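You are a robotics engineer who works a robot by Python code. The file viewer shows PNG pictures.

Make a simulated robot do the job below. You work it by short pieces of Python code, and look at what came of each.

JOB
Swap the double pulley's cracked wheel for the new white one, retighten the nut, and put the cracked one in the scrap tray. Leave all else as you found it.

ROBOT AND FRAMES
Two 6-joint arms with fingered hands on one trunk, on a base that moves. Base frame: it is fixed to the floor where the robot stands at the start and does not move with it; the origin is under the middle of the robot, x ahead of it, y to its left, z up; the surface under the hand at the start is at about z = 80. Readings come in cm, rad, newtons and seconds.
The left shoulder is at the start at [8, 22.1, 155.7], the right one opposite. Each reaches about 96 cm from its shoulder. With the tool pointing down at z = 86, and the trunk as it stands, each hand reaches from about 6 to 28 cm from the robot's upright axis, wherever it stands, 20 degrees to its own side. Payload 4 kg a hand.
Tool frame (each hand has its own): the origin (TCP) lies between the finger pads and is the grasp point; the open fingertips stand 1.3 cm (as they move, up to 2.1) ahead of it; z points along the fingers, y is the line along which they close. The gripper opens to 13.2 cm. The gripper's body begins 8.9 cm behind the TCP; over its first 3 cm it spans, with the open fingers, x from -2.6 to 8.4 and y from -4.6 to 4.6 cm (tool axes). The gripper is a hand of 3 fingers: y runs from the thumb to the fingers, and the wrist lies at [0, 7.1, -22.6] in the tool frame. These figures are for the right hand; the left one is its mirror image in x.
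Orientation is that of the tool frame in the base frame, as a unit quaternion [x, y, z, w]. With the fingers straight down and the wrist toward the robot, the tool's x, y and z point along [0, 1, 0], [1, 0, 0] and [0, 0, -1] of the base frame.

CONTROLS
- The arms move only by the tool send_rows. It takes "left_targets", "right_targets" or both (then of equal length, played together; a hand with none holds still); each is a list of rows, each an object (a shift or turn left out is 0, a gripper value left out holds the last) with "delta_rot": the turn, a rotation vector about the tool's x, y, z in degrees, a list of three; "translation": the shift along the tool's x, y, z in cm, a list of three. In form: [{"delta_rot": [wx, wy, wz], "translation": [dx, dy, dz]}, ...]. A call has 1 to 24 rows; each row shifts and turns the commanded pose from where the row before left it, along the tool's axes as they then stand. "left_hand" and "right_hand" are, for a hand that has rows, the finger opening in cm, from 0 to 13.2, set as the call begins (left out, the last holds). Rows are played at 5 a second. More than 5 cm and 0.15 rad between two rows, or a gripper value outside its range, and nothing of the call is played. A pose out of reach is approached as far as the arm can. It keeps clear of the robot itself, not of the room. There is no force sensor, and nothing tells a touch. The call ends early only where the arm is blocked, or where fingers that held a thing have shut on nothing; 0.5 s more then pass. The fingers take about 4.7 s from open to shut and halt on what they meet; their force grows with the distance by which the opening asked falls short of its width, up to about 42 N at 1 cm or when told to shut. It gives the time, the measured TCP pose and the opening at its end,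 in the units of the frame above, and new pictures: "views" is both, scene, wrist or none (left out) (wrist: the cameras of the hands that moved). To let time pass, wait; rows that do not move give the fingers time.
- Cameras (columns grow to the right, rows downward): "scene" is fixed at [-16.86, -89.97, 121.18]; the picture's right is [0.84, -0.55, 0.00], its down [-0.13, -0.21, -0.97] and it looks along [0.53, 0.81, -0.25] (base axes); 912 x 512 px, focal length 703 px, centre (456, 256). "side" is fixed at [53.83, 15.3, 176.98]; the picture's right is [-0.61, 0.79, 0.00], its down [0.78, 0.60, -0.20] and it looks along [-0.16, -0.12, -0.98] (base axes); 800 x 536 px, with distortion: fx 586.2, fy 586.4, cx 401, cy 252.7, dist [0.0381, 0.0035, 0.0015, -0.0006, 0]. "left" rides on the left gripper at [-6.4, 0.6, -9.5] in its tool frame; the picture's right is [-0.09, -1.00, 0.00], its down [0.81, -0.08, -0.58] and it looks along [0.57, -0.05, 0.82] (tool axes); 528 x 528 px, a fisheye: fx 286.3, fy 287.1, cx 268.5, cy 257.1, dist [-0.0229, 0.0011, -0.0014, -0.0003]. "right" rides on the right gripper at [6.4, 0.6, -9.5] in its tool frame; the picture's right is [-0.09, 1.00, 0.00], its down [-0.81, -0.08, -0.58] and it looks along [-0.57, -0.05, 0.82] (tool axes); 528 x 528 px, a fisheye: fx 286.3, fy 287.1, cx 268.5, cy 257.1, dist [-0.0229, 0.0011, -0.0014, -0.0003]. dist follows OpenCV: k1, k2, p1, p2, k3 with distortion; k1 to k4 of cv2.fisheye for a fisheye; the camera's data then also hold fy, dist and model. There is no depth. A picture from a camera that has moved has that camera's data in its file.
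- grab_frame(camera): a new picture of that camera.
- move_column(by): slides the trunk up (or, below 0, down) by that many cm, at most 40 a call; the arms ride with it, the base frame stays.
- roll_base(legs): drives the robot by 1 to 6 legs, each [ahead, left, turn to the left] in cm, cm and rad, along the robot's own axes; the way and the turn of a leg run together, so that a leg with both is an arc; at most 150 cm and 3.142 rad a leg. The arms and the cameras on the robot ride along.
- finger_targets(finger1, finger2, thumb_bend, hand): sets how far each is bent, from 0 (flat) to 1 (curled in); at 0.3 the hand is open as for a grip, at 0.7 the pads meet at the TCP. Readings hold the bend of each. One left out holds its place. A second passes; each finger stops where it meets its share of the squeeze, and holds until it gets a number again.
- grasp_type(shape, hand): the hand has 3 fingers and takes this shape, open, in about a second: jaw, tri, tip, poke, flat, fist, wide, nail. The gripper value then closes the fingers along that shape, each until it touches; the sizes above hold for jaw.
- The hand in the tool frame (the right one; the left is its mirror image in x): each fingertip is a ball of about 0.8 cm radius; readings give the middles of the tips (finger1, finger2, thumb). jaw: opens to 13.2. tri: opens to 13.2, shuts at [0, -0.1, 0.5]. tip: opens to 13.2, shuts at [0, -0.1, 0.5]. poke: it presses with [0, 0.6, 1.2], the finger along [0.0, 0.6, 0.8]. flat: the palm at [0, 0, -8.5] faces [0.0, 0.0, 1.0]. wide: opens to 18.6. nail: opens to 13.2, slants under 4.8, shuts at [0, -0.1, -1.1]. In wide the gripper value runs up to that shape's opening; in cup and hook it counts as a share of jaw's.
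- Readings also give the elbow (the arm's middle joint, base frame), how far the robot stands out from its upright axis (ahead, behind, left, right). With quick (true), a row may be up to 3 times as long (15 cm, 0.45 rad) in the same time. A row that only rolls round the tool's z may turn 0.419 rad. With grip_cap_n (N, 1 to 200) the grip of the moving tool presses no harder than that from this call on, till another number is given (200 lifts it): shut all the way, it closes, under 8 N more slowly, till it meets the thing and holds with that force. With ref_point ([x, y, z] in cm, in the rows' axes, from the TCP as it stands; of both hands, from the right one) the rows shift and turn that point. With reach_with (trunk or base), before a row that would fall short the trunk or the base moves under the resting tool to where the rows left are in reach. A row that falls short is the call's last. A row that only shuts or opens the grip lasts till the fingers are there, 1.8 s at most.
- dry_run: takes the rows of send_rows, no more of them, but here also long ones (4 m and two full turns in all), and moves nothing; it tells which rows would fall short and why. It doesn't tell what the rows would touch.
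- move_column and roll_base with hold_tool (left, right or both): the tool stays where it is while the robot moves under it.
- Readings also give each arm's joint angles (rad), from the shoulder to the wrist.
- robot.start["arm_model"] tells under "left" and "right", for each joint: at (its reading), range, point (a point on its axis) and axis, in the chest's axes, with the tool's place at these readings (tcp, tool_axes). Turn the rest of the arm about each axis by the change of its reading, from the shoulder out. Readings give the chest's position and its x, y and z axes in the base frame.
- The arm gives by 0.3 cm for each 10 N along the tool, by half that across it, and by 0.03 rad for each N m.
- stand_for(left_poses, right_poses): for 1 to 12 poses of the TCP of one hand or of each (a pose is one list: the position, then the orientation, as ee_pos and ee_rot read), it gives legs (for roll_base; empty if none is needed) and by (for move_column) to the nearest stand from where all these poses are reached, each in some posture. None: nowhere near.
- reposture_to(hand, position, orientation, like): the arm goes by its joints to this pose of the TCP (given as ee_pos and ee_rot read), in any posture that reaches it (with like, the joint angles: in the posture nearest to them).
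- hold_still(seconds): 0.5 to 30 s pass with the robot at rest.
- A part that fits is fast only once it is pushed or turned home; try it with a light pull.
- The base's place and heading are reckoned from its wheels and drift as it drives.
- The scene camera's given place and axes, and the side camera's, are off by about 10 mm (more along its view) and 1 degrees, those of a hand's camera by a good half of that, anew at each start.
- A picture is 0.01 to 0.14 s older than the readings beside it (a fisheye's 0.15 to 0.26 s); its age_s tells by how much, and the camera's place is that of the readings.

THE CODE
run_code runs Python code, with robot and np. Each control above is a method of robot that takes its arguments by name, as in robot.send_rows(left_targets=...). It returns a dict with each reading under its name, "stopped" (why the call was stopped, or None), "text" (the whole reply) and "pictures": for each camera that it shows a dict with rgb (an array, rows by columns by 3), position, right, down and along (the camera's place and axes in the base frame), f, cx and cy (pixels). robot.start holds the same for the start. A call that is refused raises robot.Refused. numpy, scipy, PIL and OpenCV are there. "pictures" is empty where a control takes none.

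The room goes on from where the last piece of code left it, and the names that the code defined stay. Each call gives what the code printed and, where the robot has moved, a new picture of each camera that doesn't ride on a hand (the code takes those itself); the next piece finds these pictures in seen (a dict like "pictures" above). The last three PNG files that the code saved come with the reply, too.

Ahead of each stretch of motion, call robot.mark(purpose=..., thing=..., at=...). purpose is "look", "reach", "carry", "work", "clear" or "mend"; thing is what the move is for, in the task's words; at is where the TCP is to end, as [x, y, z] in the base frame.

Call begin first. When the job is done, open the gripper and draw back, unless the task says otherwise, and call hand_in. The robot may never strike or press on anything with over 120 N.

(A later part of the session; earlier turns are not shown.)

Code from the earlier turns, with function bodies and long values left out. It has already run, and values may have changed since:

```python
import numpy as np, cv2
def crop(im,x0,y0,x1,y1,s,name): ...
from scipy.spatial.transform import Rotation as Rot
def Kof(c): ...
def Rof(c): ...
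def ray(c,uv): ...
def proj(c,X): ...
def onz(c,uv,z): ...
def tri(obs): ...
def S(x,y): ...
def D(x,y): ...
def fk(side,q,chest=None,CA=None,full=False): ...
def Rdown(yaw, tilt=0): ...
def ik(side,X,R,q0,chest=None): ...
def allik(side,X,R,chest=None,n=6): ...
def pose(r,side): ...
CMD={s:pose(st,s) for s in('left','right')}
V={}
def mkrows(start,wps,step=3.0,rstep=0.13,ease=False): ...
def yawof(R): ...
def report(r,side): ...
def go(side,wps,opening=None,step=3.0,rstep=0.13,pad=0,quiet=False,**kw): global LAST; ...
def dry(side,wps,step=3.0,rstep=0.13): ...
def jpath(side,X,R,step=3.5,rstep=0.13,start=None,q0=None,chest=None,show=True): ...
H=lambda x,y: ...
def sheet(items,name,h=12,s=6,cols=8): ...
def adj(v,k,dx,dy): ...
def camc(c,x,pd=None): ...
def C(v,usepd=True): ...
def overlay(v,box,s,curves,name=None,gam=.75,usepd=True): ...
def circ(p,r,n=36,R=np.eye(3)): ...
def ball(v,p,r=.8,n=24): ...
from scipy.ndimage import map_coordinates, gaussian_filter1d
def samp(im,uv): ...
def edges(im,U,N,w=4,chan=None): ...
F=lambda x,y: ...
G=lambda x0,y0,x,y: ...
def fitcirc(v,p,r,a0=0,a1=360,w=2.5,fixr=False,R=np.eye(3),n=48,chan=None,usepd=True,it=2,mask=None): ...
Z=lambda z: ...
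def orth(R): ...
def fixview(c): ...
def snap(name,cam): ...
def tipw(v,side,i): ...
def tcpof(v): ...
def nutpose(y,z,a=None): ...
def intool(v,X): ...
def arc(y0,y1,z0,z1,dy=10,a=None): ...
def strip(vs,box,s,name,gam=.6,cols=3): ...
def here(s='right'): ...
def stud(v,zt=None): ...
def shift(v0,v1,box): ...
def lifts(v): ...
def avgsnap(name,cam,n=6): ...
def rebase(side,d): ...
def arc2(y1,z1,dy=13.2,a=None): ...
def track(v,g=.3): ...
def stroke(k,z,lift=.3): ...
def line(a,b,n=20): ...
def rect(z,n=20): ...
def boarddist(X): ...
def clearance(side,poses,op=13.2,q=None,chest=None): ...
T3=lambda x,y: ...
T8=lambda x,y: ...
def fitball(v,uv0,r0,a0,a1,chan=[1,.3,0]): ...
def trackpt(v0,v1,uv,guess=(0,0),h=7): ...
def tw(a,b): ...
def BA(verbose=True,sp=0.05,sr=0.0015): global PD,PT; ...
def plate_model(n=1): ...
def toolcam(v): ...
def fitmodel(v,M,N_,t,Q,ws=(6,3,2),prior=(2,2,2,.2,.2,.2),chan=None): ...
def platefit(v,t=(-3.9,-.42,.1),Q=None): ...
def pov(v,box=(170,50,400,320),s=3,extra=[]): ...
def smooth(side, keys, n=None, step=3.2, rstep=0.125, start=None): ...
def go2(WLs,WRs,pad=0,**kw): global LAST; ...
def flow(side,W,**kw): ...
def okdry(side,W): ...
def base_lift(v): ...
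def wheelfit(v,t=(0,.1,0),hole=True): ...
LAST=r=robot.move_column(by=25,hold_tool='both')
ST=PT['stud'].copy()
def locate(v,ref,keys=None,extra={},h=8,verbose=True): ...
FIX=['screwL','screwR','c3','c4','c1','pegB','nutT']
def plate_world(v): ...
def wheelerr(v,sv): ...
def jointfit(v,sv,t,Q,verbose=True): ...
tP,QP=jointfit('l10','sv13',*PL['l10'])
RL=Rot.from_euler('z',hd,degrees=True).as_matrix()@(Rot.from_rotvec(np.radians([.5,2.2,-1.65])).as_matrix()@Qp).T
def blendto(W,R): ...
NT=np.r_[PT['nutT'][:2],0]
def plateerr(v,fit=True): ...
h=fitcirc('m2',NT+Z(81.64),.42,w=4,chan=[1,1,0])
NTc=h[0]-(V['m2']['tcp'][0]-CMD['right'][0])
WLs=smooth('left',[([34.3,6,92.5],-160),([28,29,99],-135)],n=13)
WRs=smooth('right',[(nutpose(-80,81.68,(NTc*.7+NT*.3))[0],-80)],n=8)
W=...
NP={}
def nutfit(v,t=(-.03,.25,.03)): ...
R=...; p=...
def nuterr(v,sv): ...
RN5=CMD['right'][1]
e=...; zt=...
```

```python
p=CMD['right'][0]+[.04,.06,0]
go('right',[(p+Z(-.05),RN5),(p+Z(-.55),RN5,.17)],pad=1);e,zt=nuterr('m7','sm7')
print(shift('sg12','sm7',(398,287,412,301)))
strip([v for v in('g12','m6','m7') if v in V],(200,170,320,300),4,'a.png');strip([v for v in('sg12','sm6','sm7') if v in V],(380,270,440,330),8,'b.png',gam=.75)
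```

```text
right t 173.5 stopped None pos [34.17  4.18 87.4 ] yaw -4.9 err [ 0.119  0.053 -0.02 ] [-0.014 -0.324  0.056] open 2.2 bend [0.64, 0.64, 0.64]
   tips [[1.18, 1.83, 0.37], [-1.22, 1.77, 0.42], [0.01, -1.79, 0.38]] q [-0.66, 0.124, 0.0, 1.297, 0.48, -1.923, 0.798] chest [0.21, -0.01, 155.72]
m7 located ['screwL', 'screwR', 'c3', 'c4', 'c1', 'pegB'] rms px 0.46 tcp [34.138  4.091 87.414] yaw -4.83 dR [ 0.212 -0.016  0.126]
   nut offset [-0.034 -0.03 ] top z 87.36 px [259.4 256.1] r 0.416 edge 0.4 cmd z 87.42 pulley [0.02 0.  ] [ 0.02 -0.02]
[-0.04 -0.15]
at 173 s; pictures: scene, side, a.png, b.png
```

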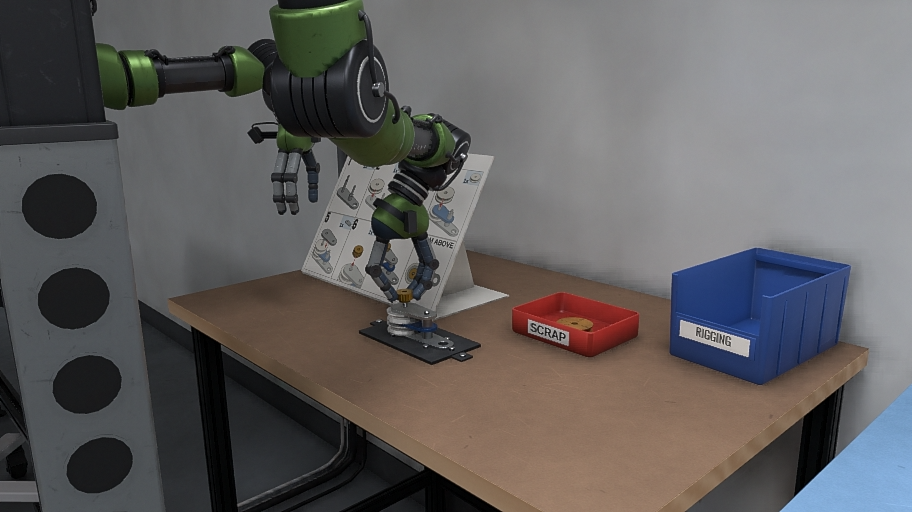

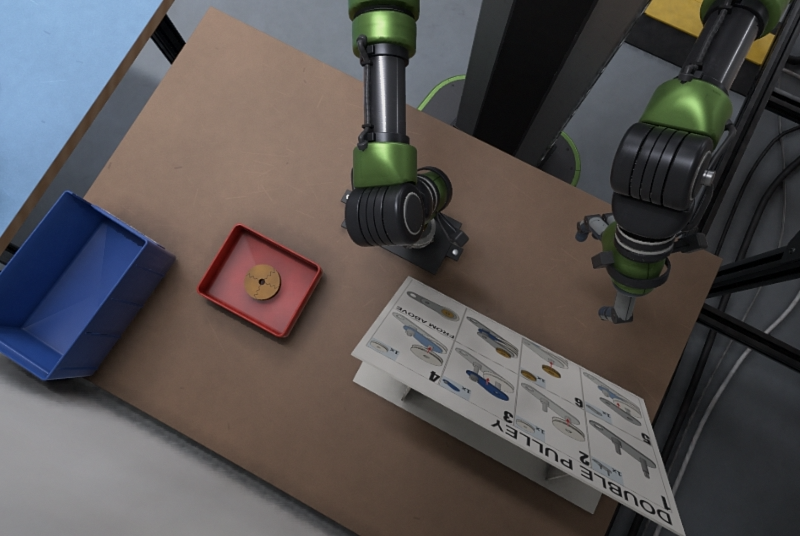

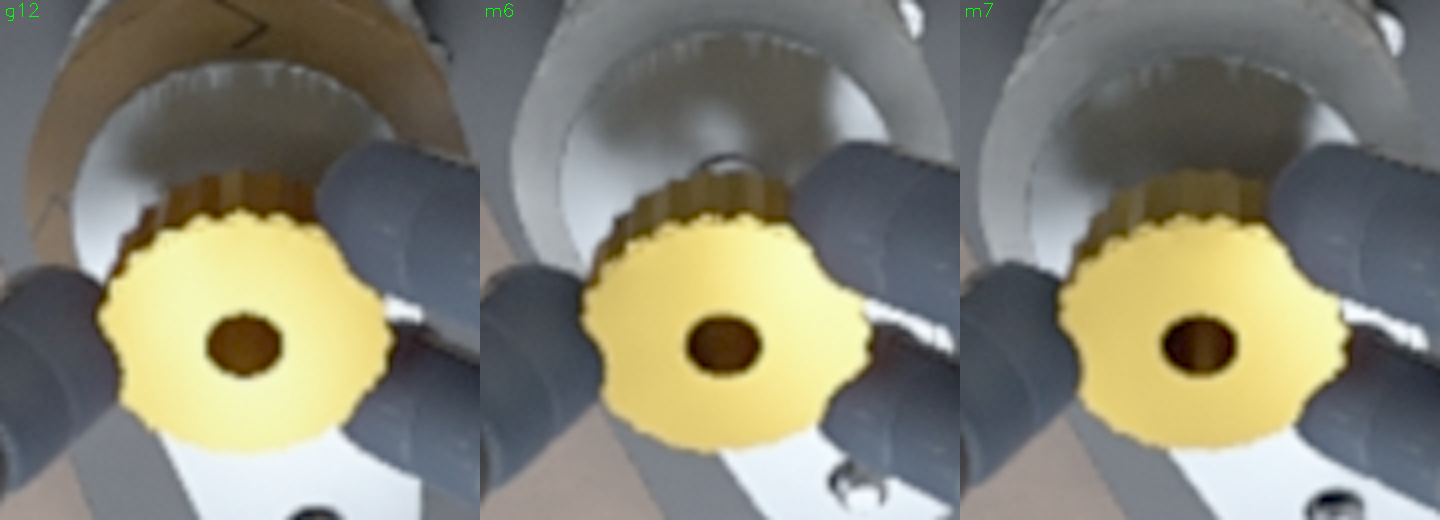

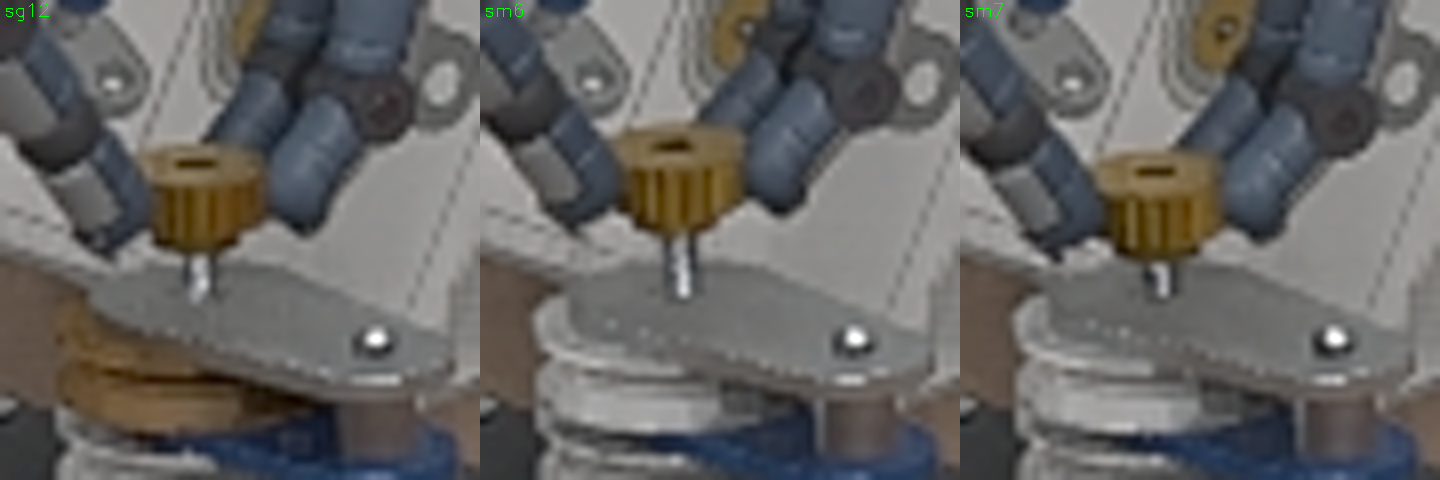

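```python
ax=np.array([34.38,4.12,0]);rebase('right',[.08,-.01,0])
robot.mark(purpose='work',thing='nut',at=nutpose(-126,86.65)[0].tolist())
def nuth(sv):
    a=[shift(r_,sv,b)[1]+h for r_,b,h in(('sc3',(399,293,411,304),0),('sg12',(399,287,411,298),.92))]; return np.round(a,2)
go('right',[(CMD['right'][0]+Z(-.36),RN5,.18)]);snap('sm8','scene');print(nuth('sm7'),nuth('sm8'))
go('right',arc2(-126,CMD['right'][0][2]-.1),rstep=.41,pad=1);snap('a1','right');print(stud('a1'))
go('right',[here()]+arc2(6,87.12,16.5),opening=3.7,rstep=.41);snap('b1','right');snap('sb1','scene');print(stud('b1'),nuth('sb1'),track('b1',.2))
strip(['o12','a1','b1'],(222,205,302,290),6,'a.png');strip(['sm7','sm8','sb1'],(380,270,440,340),8,'b.png',gam=.75)
```

```text
right t 174.2 stopped None pos [34.18  4.16 87.12] yaw -4.9 err [0.049 0.043 0.06 ] [ 0.063 -0.408  0.056] open 2.2 bend [0.64, 0.64, 0.64]
   tips [[1.18, 1.83, 0.37], [-1.22, 1.77, 0.42], [0.01, -1.79, 0.38]] q [-0.66, 0.126, 0.0, 1.283, 0.478, -1.913, 0.792] chest [0.22, -0.01, 155.73]
[0.73 0.78] [0.45 0.49]
right t 176.7 stopped None pos [34.38  4.33 87.03] yaw -126.0 err [-0.147  0.008  0.07 ] [ 0.327 -0.106 -0.   ] open 2.29 bend [0.64, 0.65, 0.63]
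   tips [[1.18, 1.83, 0.37], [-1.15, 1.67, 0.36], [0.02, -1.87, 0.26]] q [-0.745, -0.183, 0.0, 1.613, 0.194, -0.745, 2.847] chest [0.17, -0.06, 155.72]
{'hole': array([-0.043,  0.173,  0.05 ]), 'r': np.float64(0.423), 'edge': np.float64(0.25), 'px': array([258.4, 256.7])}
right t 180.0 stopped None pos [34.22  4.21 87.08] yaw 6.0 err [ 0.089  0.116 -0.04 ] [0.239 0.094 0.   ] open 3.76 bend [0.59, 0.59, 0.59]
   tips [[1.25, 2.51, 0.52], [-1.21, 2.62, 0.43], [-0.03, -2.75, 0.4]] q [-0.681, 0.154, 0.0, 1.246, 0.396, -1.981, 0.627] chest [0.2, 0.0, 155.72]
{'hole': array([-0.066,  0.292,  0.05 ]), 'r': np.float64(0.413), 'edge': np.float64(0.43), 'px': array([261.3, 256.9])} [0.41 0.46] [ 0.055  0.029 -0.08 ]
at 180 s; pictures: scene, side, a.png, b.png
```

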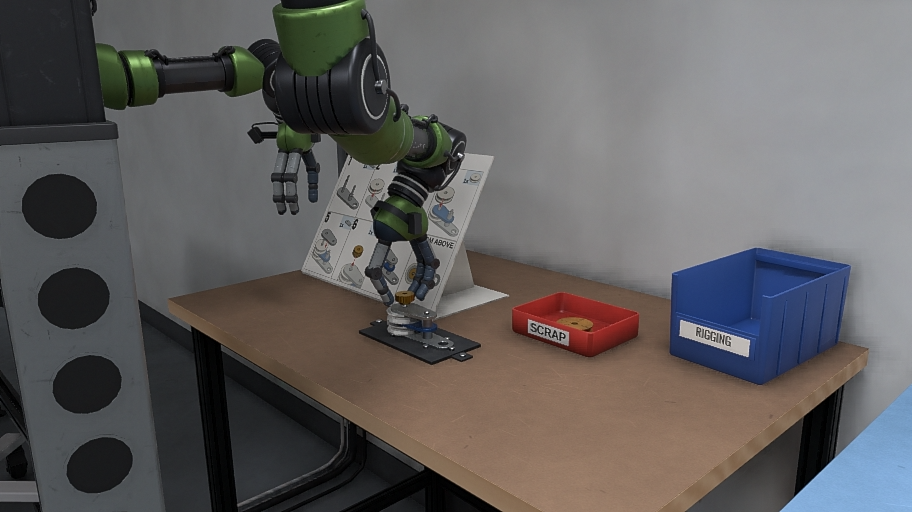

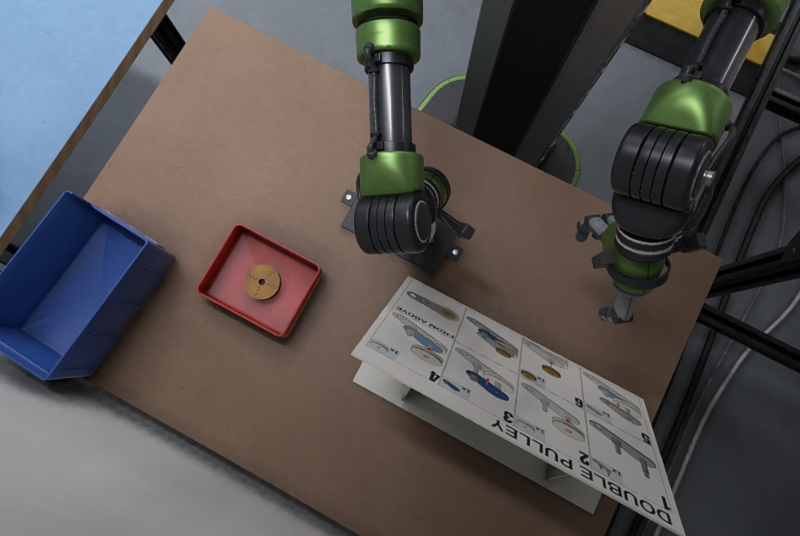

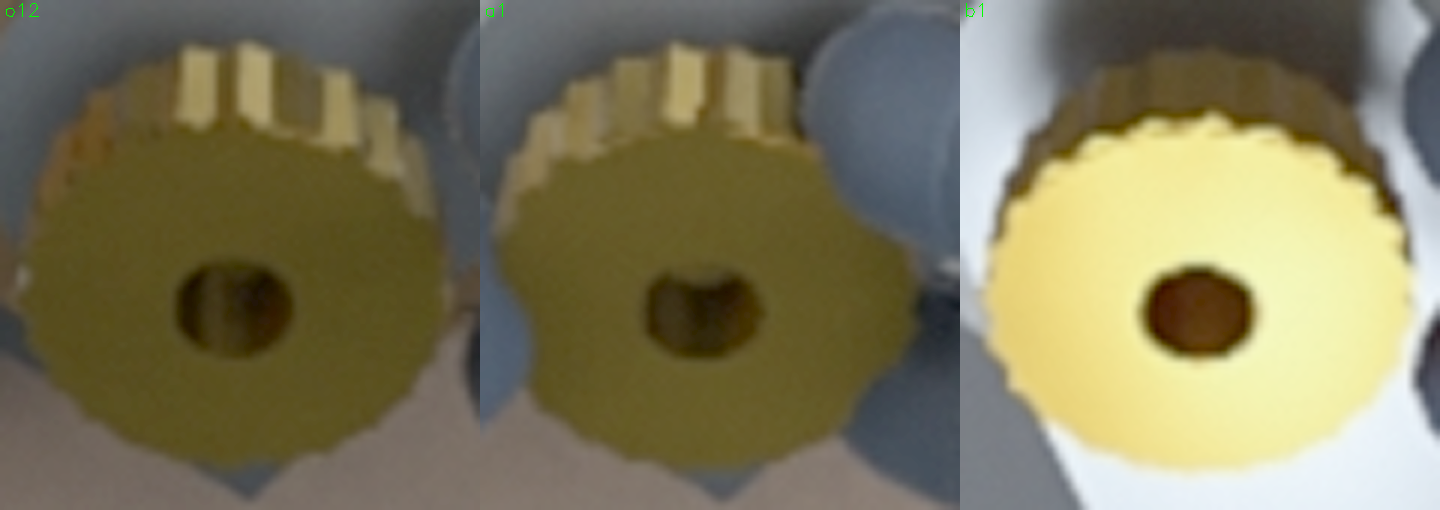

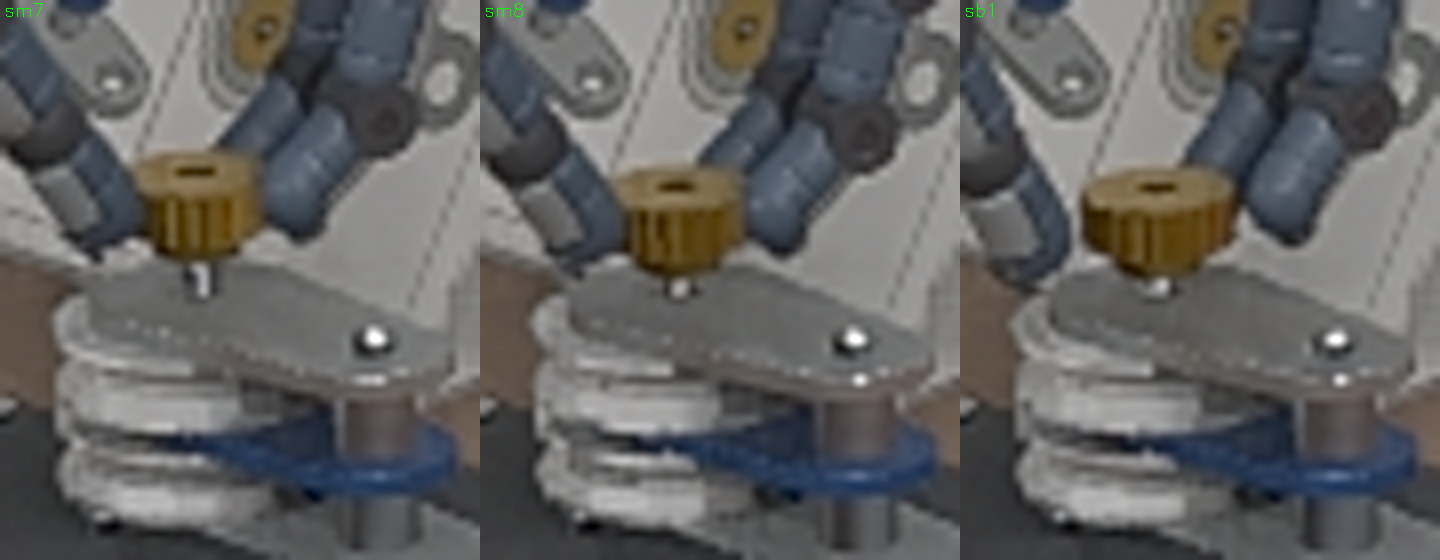

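```python
hprev=.435
def tstroke(k,h,cap=14):
    go('right',[here()]+arc2(-126,CMD['right'][0][2]-.15),opening=1.8,rstep=.41,grip_cap_n=cap,quiet=True);snap(f'a{k}','right');y=yawof(V[f'a{k}']['tcp'][1])
    if LAST['stopped']: return None
    go('right',[here()]+arc2(6,86.7+max(h-.046,0),16.5),opening=3.7,rstep=.41,quiet=True);snap(f'b{k}','right');snap(f'sb{k}','scene');e=track(f'b{k}',.3)
    hh=nuth(f'sb{k}');print(k,'yaw %.1f'%y,'edge',stud(f'a{k}')['edge'],stud(f'b{k}')['edge'],'height',hh,'hole',stud(f'a{k}')['hole'][:2],stud(f'b{k}')['hole'][:2],'err',e,'pulley',shift('sm3',f'sb{k}',(386,318,410,338)),shift('sm3',f'sb{k}',(436,340,454,348)))
    return hh.mean()
HH=[hprev]
for k in range(2,10):
    h=tstroke(k,HH[-1])
    if h is None: break
    HH.append(h)
    if h<.1 or (len(HH)>2 and HH[-3]-h<.04): break
K=k
strip([f'a{i}' for i in range(1,K+1)],(222,205,302,290),4,'a.png',cols=5);strip([f'sb{i}' for i in range(1,K+1)]+['sc3'],(380,280,450,350),4,'b.png',gam=.75,cols=5)
```

```text
2 yaw -126.1 edge 0.24 0.42 height [0.36 0.41] hole [-0.086  0.236] [-0.056  0.239] err [ 0.024  0.112 -0.087] pulley [-0.03  0.  ] [-0.01 -0.02]
3 yaw -126.0 edge 0.2 0.42 height [0.32 1.02] hole [-0.098  0.238] [0.089 0.287] err [-0.013 -0.13  -0.046] pulley [-0.02  0.  ] [-0.01 -0.01]
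at 194 s; pictures: scene, side, a.png, b.png
```

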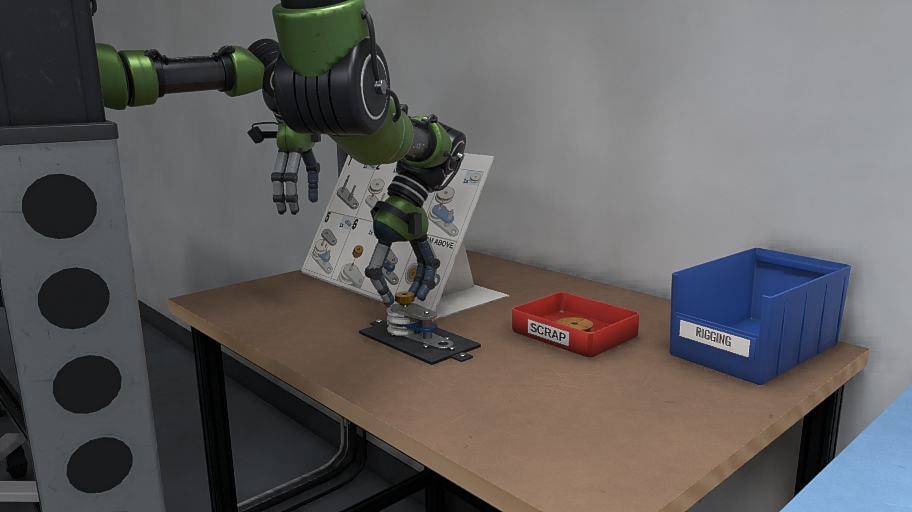

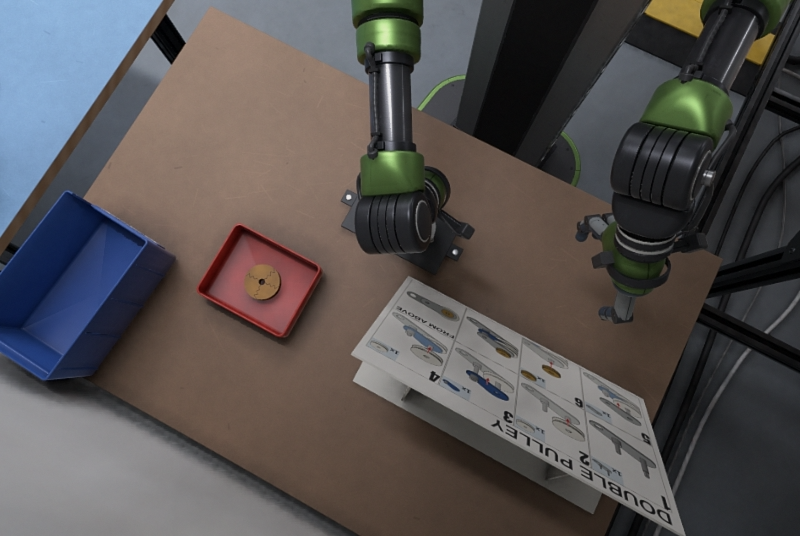

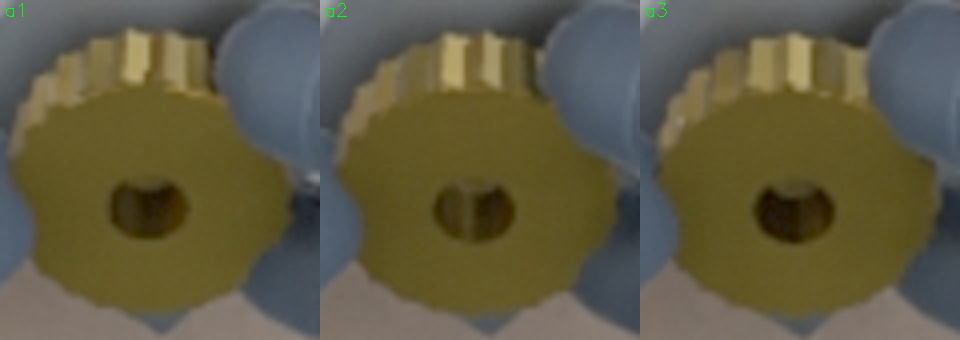

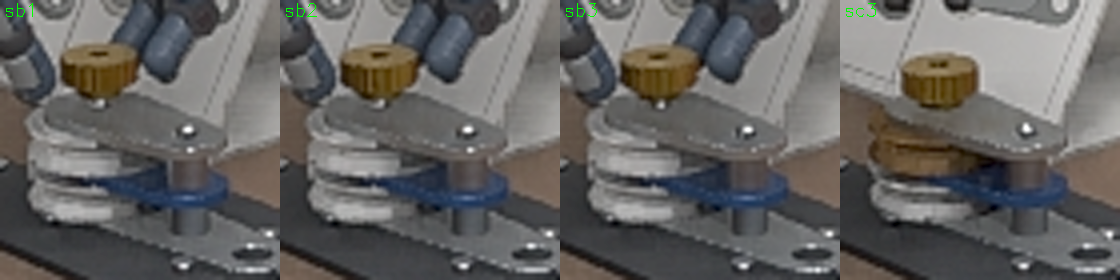

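```python
def nuth(sv): return np.array([shift('sc3',sv,(399,293,411,304))[1]])
HH=[.41,.36,.32]
for k in range(4,11):
    h=tstroke(k,HH[-1]+.03)
    if h is None: break
    HH.append(h)
    if h<.015 or HH[-3]-h<.04: break
K=k
strip([f'a{i}' for i in range(3,K+1)]+['r5'],(222,205,302,290),4,'a.png',cols=5);strip([f'sb{i}' for i in range(3,K+1)]+['sc3'],(380,280,450,350),4,'b.png',gam=.75,cols=5)
```

```text
4 yaw -126.0 edge 0.14 0.13 height [0.3] hole [0.045 0.228] [-0.04   0.309] err [-0.061  0.004  0.049] pulley [0.04 0.  ] [-0.08 -0.02]
5 yaw -125.9 edge 0.12 0.1 height [0.26] hole [-0.067  0.243] [-0.064  0.228] err [ 0.073 -0.016 -0.308] pulley [0.03 0.  ] [-0.08 -0.02]
6 yaw -126.1 edge 0.12 0.07 height [0.2] hole [-0.154  0.165] [-0.006  0.319] err [ 0.023  0.014 -0.035] pulley [0.05 0.  ] [-0.08 -0.02]
7 yaw -125.8 edge 0.07 0.02 height [0.17] hole [-0.042  0.175] [-0.062  0.302] err [-0.026 -0.016 -0.12 ] pulley [0.05 0.01] [-0.07 -0.02]
8 yaw -126.0 edge 0.08 0.0 height [0.14] hole [-0.165  0.192] [-0.099  0.252] err [-0.015  0.04  -0.166] pulley [0.06 0.  ] [-0.08 -0.03]
9 yaw -125.9 edge -0.01 -0.05 height [0.11] hole [-0.104  0.215] [0.004 0.277] err [ 0.185 -0.056 -0.123] pulley [0.11 0.02] [-0.08 -0.03]
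10 yaw -126.0 edge -0.02 -0.08 height [0.06] hole [-0.084  0.167] [-0.044  0.313] err [ 0.081  0.038 -0.107] pulley [0.09 0.03] [-0.09 -0.03]
at 242 s; pictures: scene, side, a.png, b.png
```

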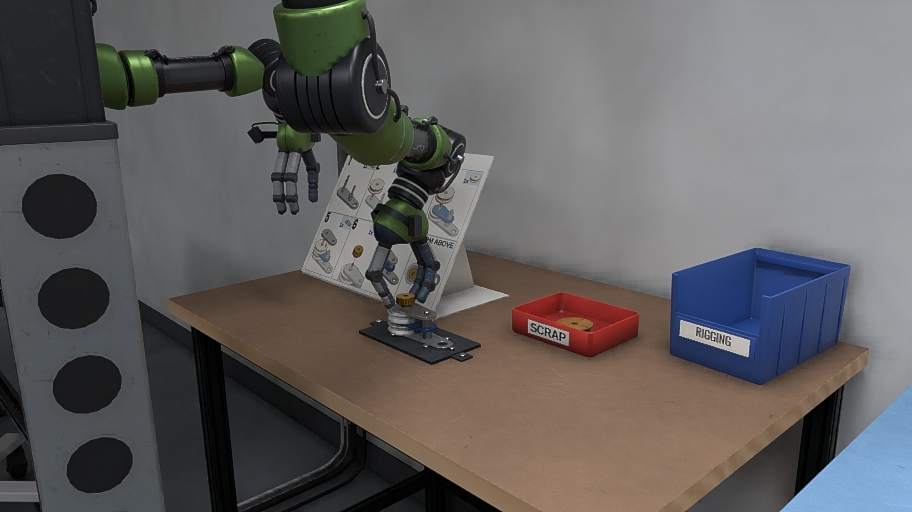

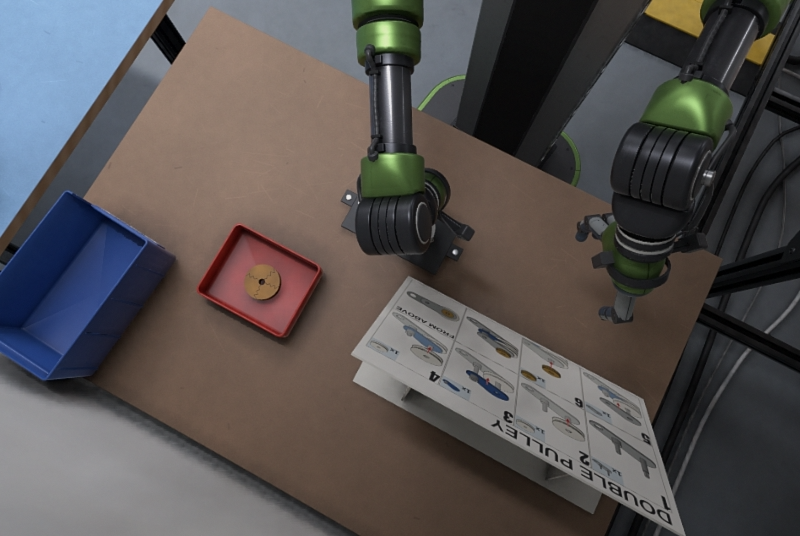

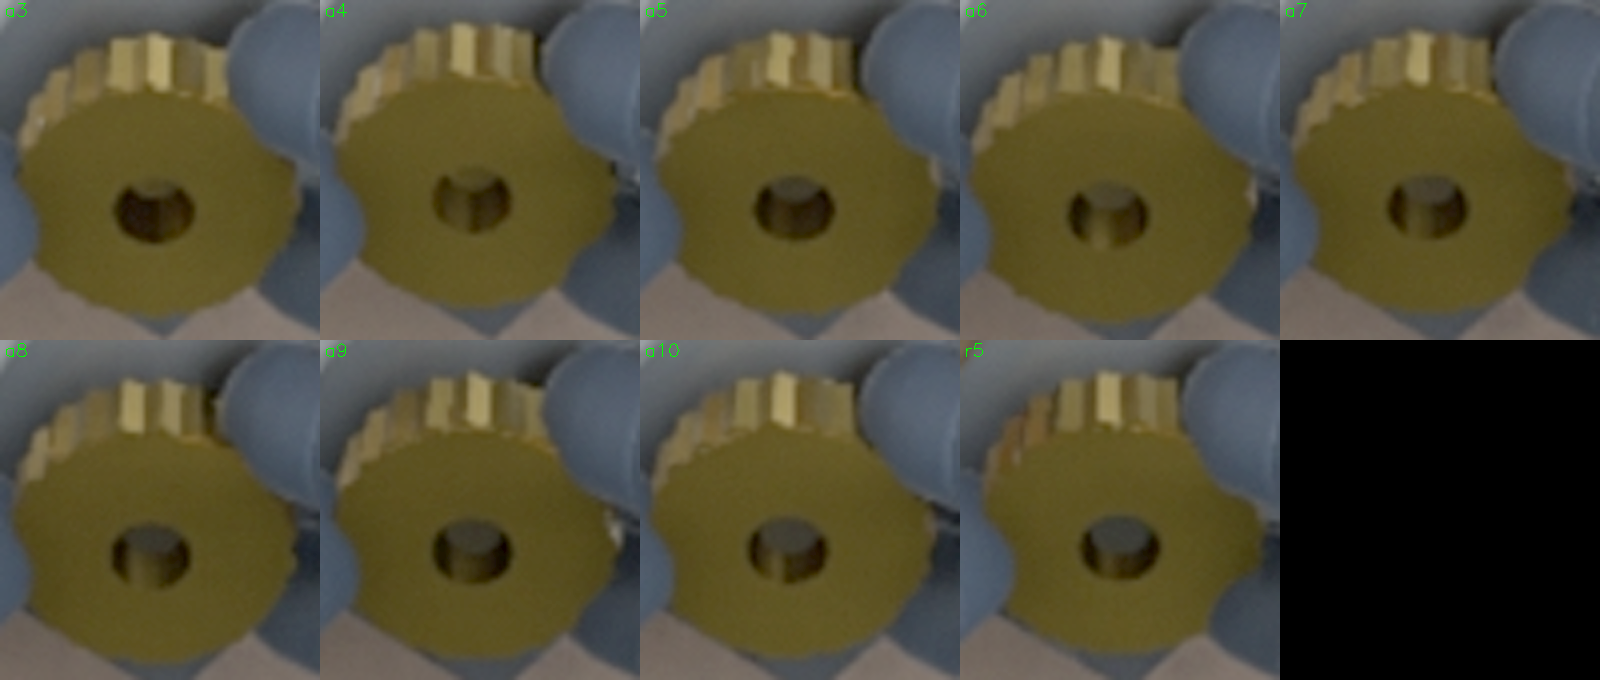

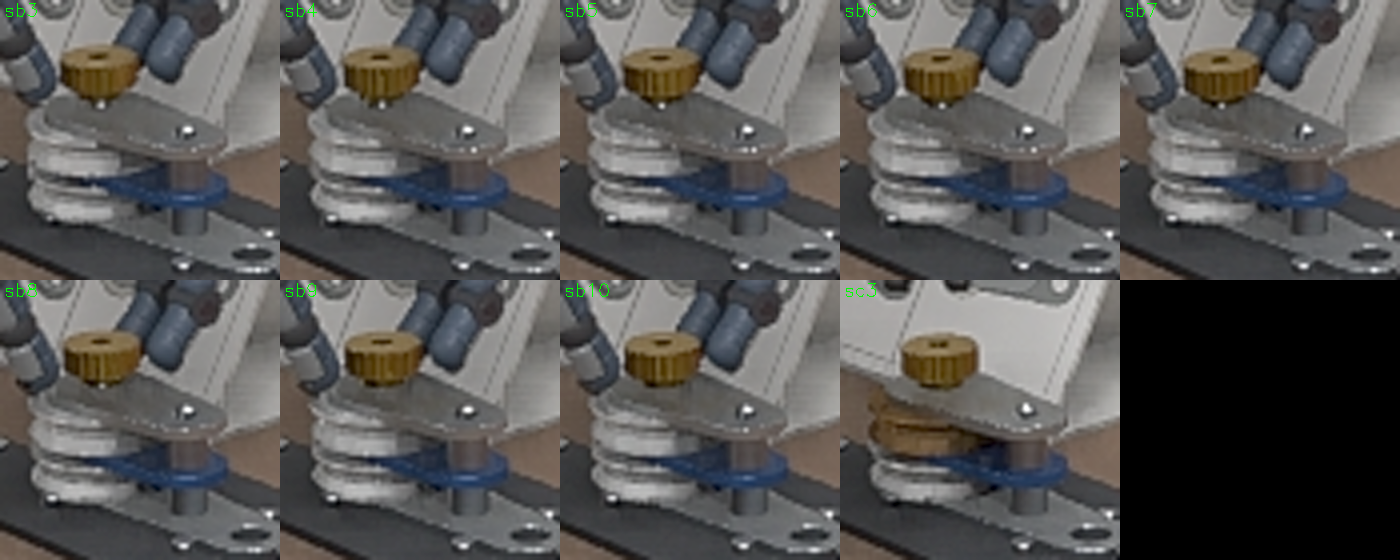

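```python
def knurl(v,N=None):
    s=stud(v);c=toolcam(v);out=[]
    for a0,a1 in((150,240),(-62,28)):
        a=np.radians(np.arange(a0,a1,.5));u=np.c_[np.cos(a),np.sin(a),0*a]
        rr=np.linspace(1.4,1.66,10)
        if a0>0: I=np.mean([samp(V[v]['rgb'],proj(c,s['hole']+r*u)) for r in rr],0)[:,2]
        else: I=np.mean([samp(V[v]['rgb'],proj(c,s['hole']+r*u+[0,0,1.15])) for r in rr],0)[:,2]
        I=np.log(I+10);I=(I-gaussian_filter1d(I,20,mode='nearest'))*np.hanning(len(I))
        if N is None: Ns=np.arange(16,36);out.append(int(Ns[np.argmax([abs((I*np.exp(1j*n*a)).sum()) for n in Ns])]))
        else: z=-(I*np.exp(1j*N*a)).sum();out.append((round(float(np.degrees(np.angle(z))/N%(360/N)),1),round(float(abs(z)),1)))
    return out
for v in('m3','n2','r4','r5','r6','r7','a10','b10','o2'): print(v,knurl(v),knurl(v,24),round(yawof(V[v]['tcp'][1]),1))
for k in range(1,10): print(k,knurl(f'b{k}',24),knurl(f'a{k+1}',24))
```

```text
m3 [24, 27] [(4.4, 1.2), (1.1, 0.7)] -80.1
n2 [23, 24] [(5.1, 2.2), (3.6, 3.9)] -80.2
r4 [25, 24] [(14.6, 0.9), (9.7, 2.0)] -125.9
r5 [16, 22] [(0.2, 0.4), (7.7, 2.9)] -126.1
r6 [24, 23] [(12.9, 2.1), (6.2, 4.4)] -86.0
r7 [24, 16] [(13.5, 1.2), (10.0, 0.6)] 5.9
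a10 [19, 23] [(2.3, 0.9), (11.8, 2.7)] -126.0
b10 [25, 17] [(13.9, 1.2), (12.6, 1.7)] 6.1
o2 [25, 23] [(2.6, 0.6), (11.6, 2.1)] -126.1
1 [(10.1, 1.0), (11.6, 1.0)] [(9.1, 2.2), (4.6, 2.9)]
2 [(6.7, 1.2), (0.2, 1.0)] [(6.1, 2.0), (13.9, 3.7)]
3 [(0.6, 0.8), (11.3, 0.7)] [(13.9, 1.5), (8.2, 3.2)]
4 [(10.2, 1.4), (12.0, 0.5)] [(12.8, 1.7), (7.1, 2.6)]
5 [(7.9, 1.7), (3.6, 1.5)] [(4.1, 1.0), (13.3, 4.3)]
6 [(1.1, 1.0), (12.3, 0.9)] [(0.4, 1.0), (9.3, 2.4)]
7 [(10.9, 1.0), (11.4, 1.6)] [(11.1, 1.2), (5.6, 3.0)]
8 [(7.5, 1.0), (1.6, 1.8)] [(5.1, 0.8), (0.0, 2.7)]
9 [(1.7, 1.3), (12.3, 0.9)] [(2.3, 0.9), (11.8, 2.7)]
at 242 s; pictures: none, as the robot has not moved
```

```python
def tstep(name,y,dz,first=False,cap=14,op=1.8):
    kw=dict(opening=op,grip_cap_n=cap) if first else {}
    go('right',([here()] if first else [])+arc2(y,CMD['right'][0][2]+dz,11),rstep=.41,quiet=True,**kw);snap(name,'right');snap('s'+name,'scene')
    s=stud(name);print(name,'cmd yaw',y,'yaw %.2f'%yawof(V[name]['tcp'][1]),'knurl',knurl(name,24),'edge',s['edge'],'hole',s['hole'][:2],'open',LAST['right_opening'],'pulley',shift('sb10','s'+name,(386,322,410,338)),shift('sb10','s'+name,(420,320,440,340)),shift('sb10','s'+name,(436,340,454,348)))
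    return abs(shift('sb10','s'+name,(436,340,454,348))).max()<.15 and abs(yawof(V[name]['tcp'][1])-y)<.7 and not LAST['stopped']
done=[]
for n,y,f in(('e1',-52,True),('e2',-89,False),('e3',-126,False)):
    done.append(n)
    if not tstep(n,y,-.04,f): break
strip(['b10']+done,(222,205,302,290),5,'a.png',cols=4);strip(['sb10']+['s'+n for n in done],(380,280,460,355),5,'b.png',gam=.75,cols=4)
```

```text
e1 cmd yaw -52 yaw -52.00 knurl [(8.0, 1.5), (0.8, 3.6)] edge -0.06 hole [-0.043  0.192] open 2.33 pulley [-0.09 -0.02] [-0.02 -0.01] [-0.03  0.03]
e2 cmd yaw -89 yaw -88.89 knurl [(8.1, 2.0), (0.7, 3.3)] edge -0.07 hole [-0.056  0.187] open 2.33 pulley [-0.04 -0.01] [-0.01 -0.01] [-0.04  0.03]
e3 cmd yaw -126 yaw -125.91 knurl [(7.8, 0.3), (1.9, 1.7)] edge -0.08 hole [-0.084  0.152] open 2.37 pulley [0.02 0.01] [ 0.04 -0.01] [-0.02  0.01]
at 248 s; pictures: scene, side, a.png, b.png
```

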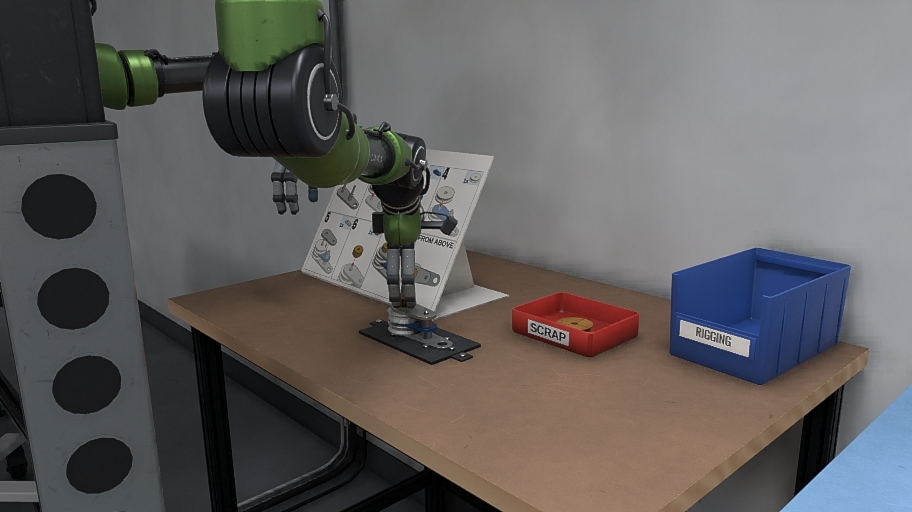

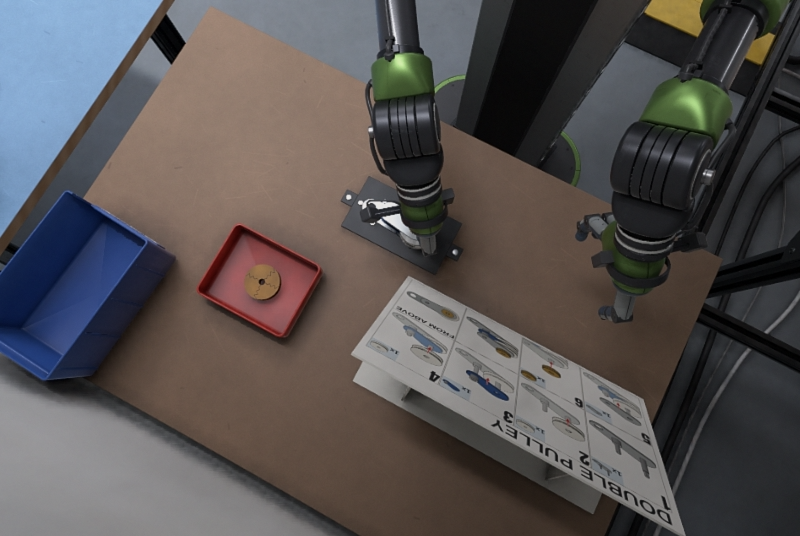

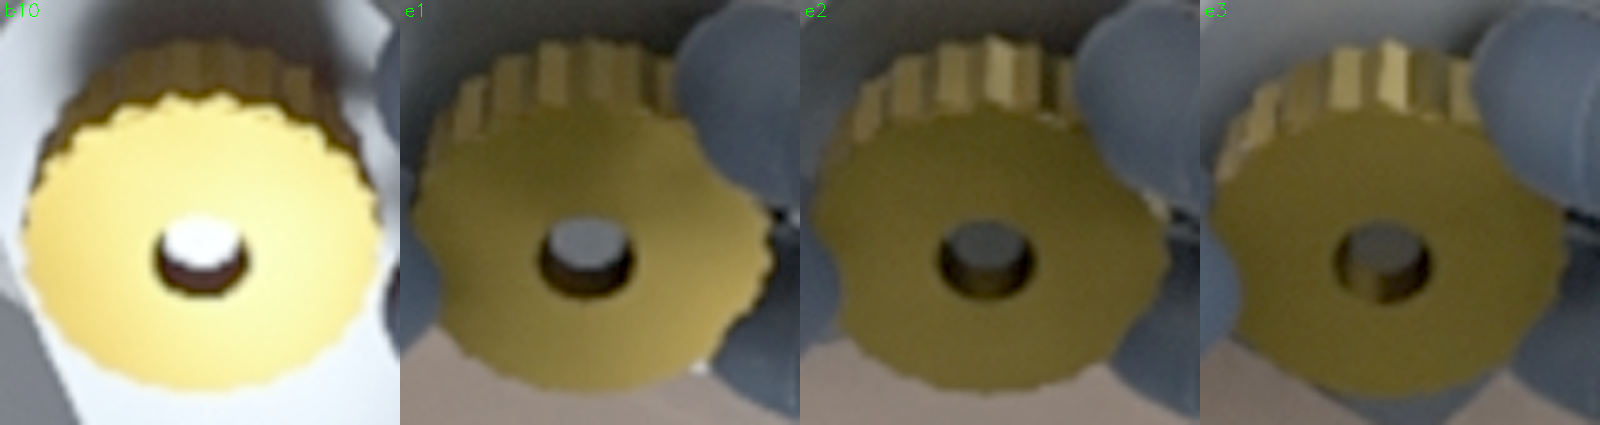

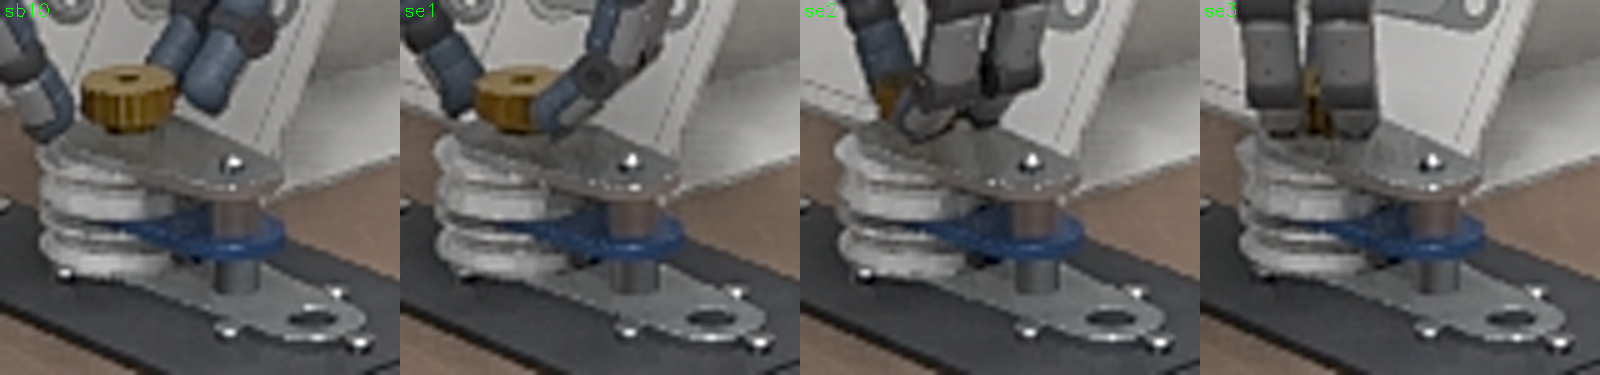

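```python
go('right',[here()]+arc2(-16,86.76,16.5),opening=3.7,rstep=.41,quiet=True);snap('f0','right');snap('sf0','scene');print(track('f0',.2),nuth('sf0'),stud('f0'),knurl('f0',24))
done=[];ph=None
for n,y,f in(('f1',-24,True),('f2',-46,False),('f3',-68,False),('f4',-90,False),('f5',-112,False)):
    done.append(n)
    if not tstep(n,y,-.05 if f else -.02,f,cap=26,op=1.4): break
    p_=knurl(n,24)[1][0]
    if ph is not None and abs((p_-ph+7.5)%15-7.5)>3: break
    ph=p_
strip(['f0']+done,(222,205,302,290),5,'a.png',cols=4);strip(['sf0']+['s'+n for n in done],(380,280,460,355),5,'b.png',gam=.75,cols=4)
```

```text
[ 0.051  0.079 -0.129] [0.02] {'hole': array([0.031, 0.358, 0.05 ]), 'r': np.float64(0.422), 'edge': np.float64(-0.1), 'px': array([262.5, 254.9])} [(10.7, 1.3), (3.5, 1.6)]
f1 cmd yaw -24 yaw -23.83 knurl [(11.2, 1.8), (14.3, 3.1)] edge -0.11 hole [-0.062  0.283] open 2.56 pulley [-0.02  0.07] [-0.    0.02] [-0.03  0.03]
f2 cmd yaw -46 yaw -45.44 knurl [(14.2, 0.7), (6.1, 3.0)] edge -0.11 hole [-0.145  0.273] open 2.53 pulley [0.01 0.02] [-0.02  0.04] [-0.03  0.03]
at 253 s; pictures: scene, side, a.png, b.png
```

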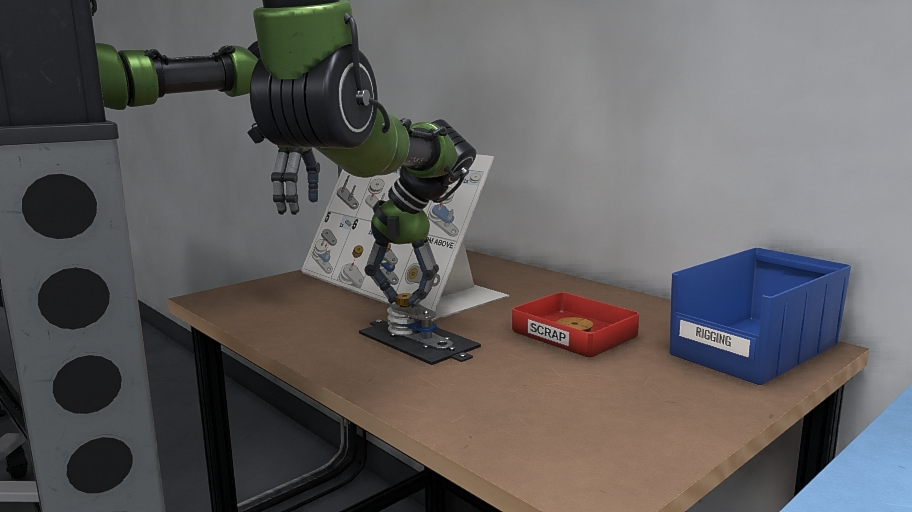

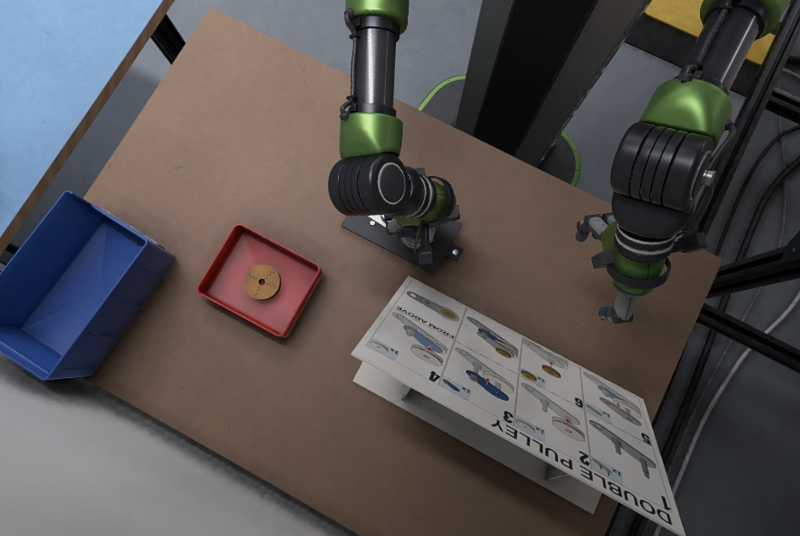

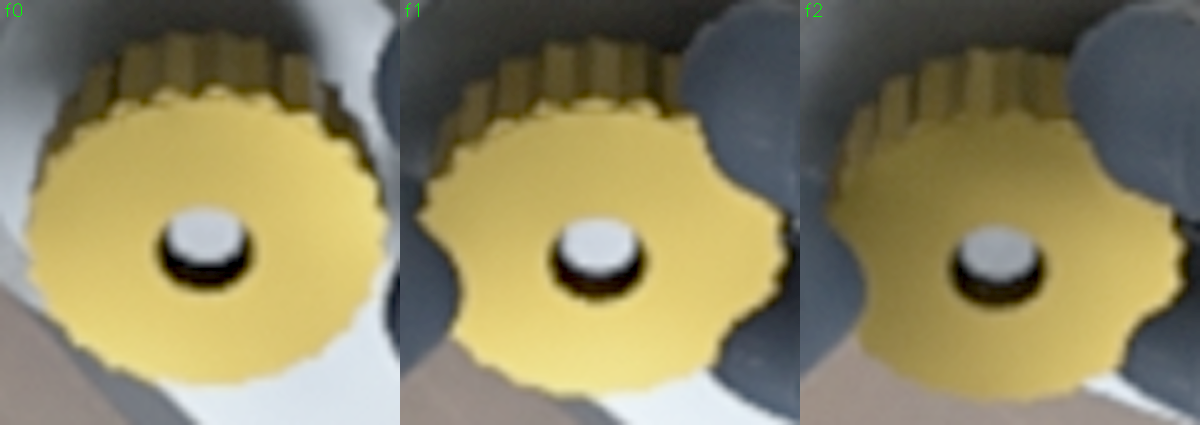

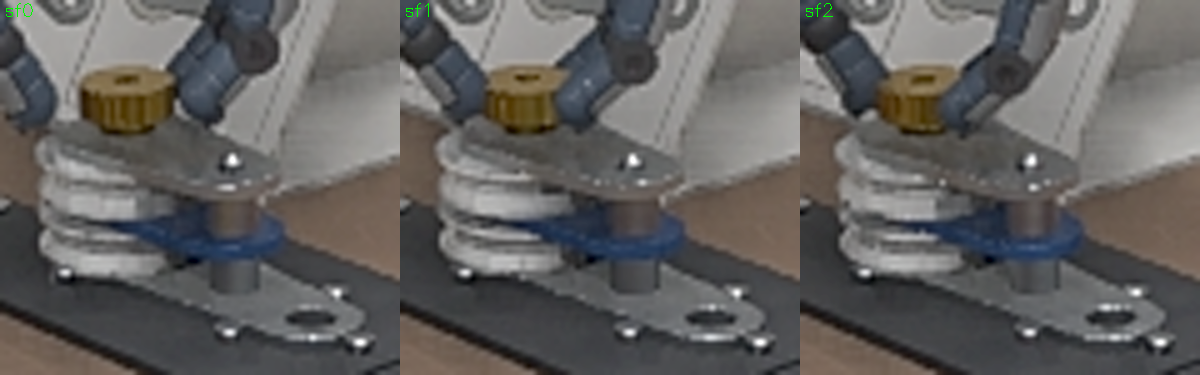

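```python
go('right',arc2(-57,CMD['right'][0][2]-.02,5.5),rstep=.41,pad=1);snap('f3','right');snap('sf3','scene')
for v in('f1','f2','f3'):
    p,R=locate(v,'w1',['screwL','c3','c4','c2','pegA'],verbose=False);print(v,'yaw read %.2f seen %.2f'%(yawof(V[v]['tcp'][1]),yawof(R)),knurl(v,24),stud(v),'world phase %.1f'%((knurl(v,24)[1][0]-yawof(R))%15))
print(shift('sb10','sf3',(386,322,410,338)),shift('sb10','sf3',(436,340,454,348)))
def rectify(v,c0,z,half=2.0,n=400):
    g=np.linspace(-half,half,n);X,Y=np.meshgrid(g,-g);U=proj(C(v),np.c_[c0[0]+X.ravel(),c0[1]+Y.ravel(),np.full(X.size,z)]).reshape(n,n,2).astype('float32')
    return (255*(cv2.remap(V[v]['rgb'],U[...,0],U[...,1],cv2.INTER_CUBIC)/255.)**.6).astype('uint8')
strip(['f1','f2','f3'],(222,205,302,290),6,'a.png');strip(['sf0','sf1','sf2','sf3'],(390,288,420,312),12,'b.png',gam=.6,cols=4)
```

```text
right t 254.0 stopped None pos [34.27  4.54 86.61] yaw -56.6 err [ 0.026  0.21  -0.034] [-0.012 -0.362  0.355] open 2.47 bend [0.65, 0.64, 0.63]
   tips [[1.26, 1.56, 0.48], [-1.19, 1.81, 0.38], [0.0, -1.72, 0.17]] q [-0.6, -0.017, 0.0, 1.435, 0.702, -1.438, 1.485] chest [0.06, -0.02, 155.7]
f1 yaw read -23.83 seen -23.46 [(11.2, 1.8), (14.3, 3.1)] {'hole': array([-0.062,  0.283,  0.05 ]), 'r': np.float64(0.429), 'edge': np.float64(-0.11), 'px': array([261. , 256.8])} world phase 7.8
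f2 yaw read -45.44 seen -44.37 [(14.2, 0.7), (6.1, 3.0)] {'hole': array([-0.145,  0.273,  0.05 ]), 'r': np.float64(0.429), 'edge': np.float64(-0.11), 'px': array([261. , 258.4])} world phase 5.5
f3 yaw read -56.68 seen -56.22 [(9.0, 1.3), (2.1, 2.4)] {'hole': array([-0.198,  0.239,  0.05 ]), 'r': np.float64(0.431), 'edge': np.float64(-0.08), 'px': array([260.4, 259.4])} world phase 13.3
[0.01 0.02] [-0.03  0.04]
at 254 s; pictures: scene, side, a.png, b.png
```

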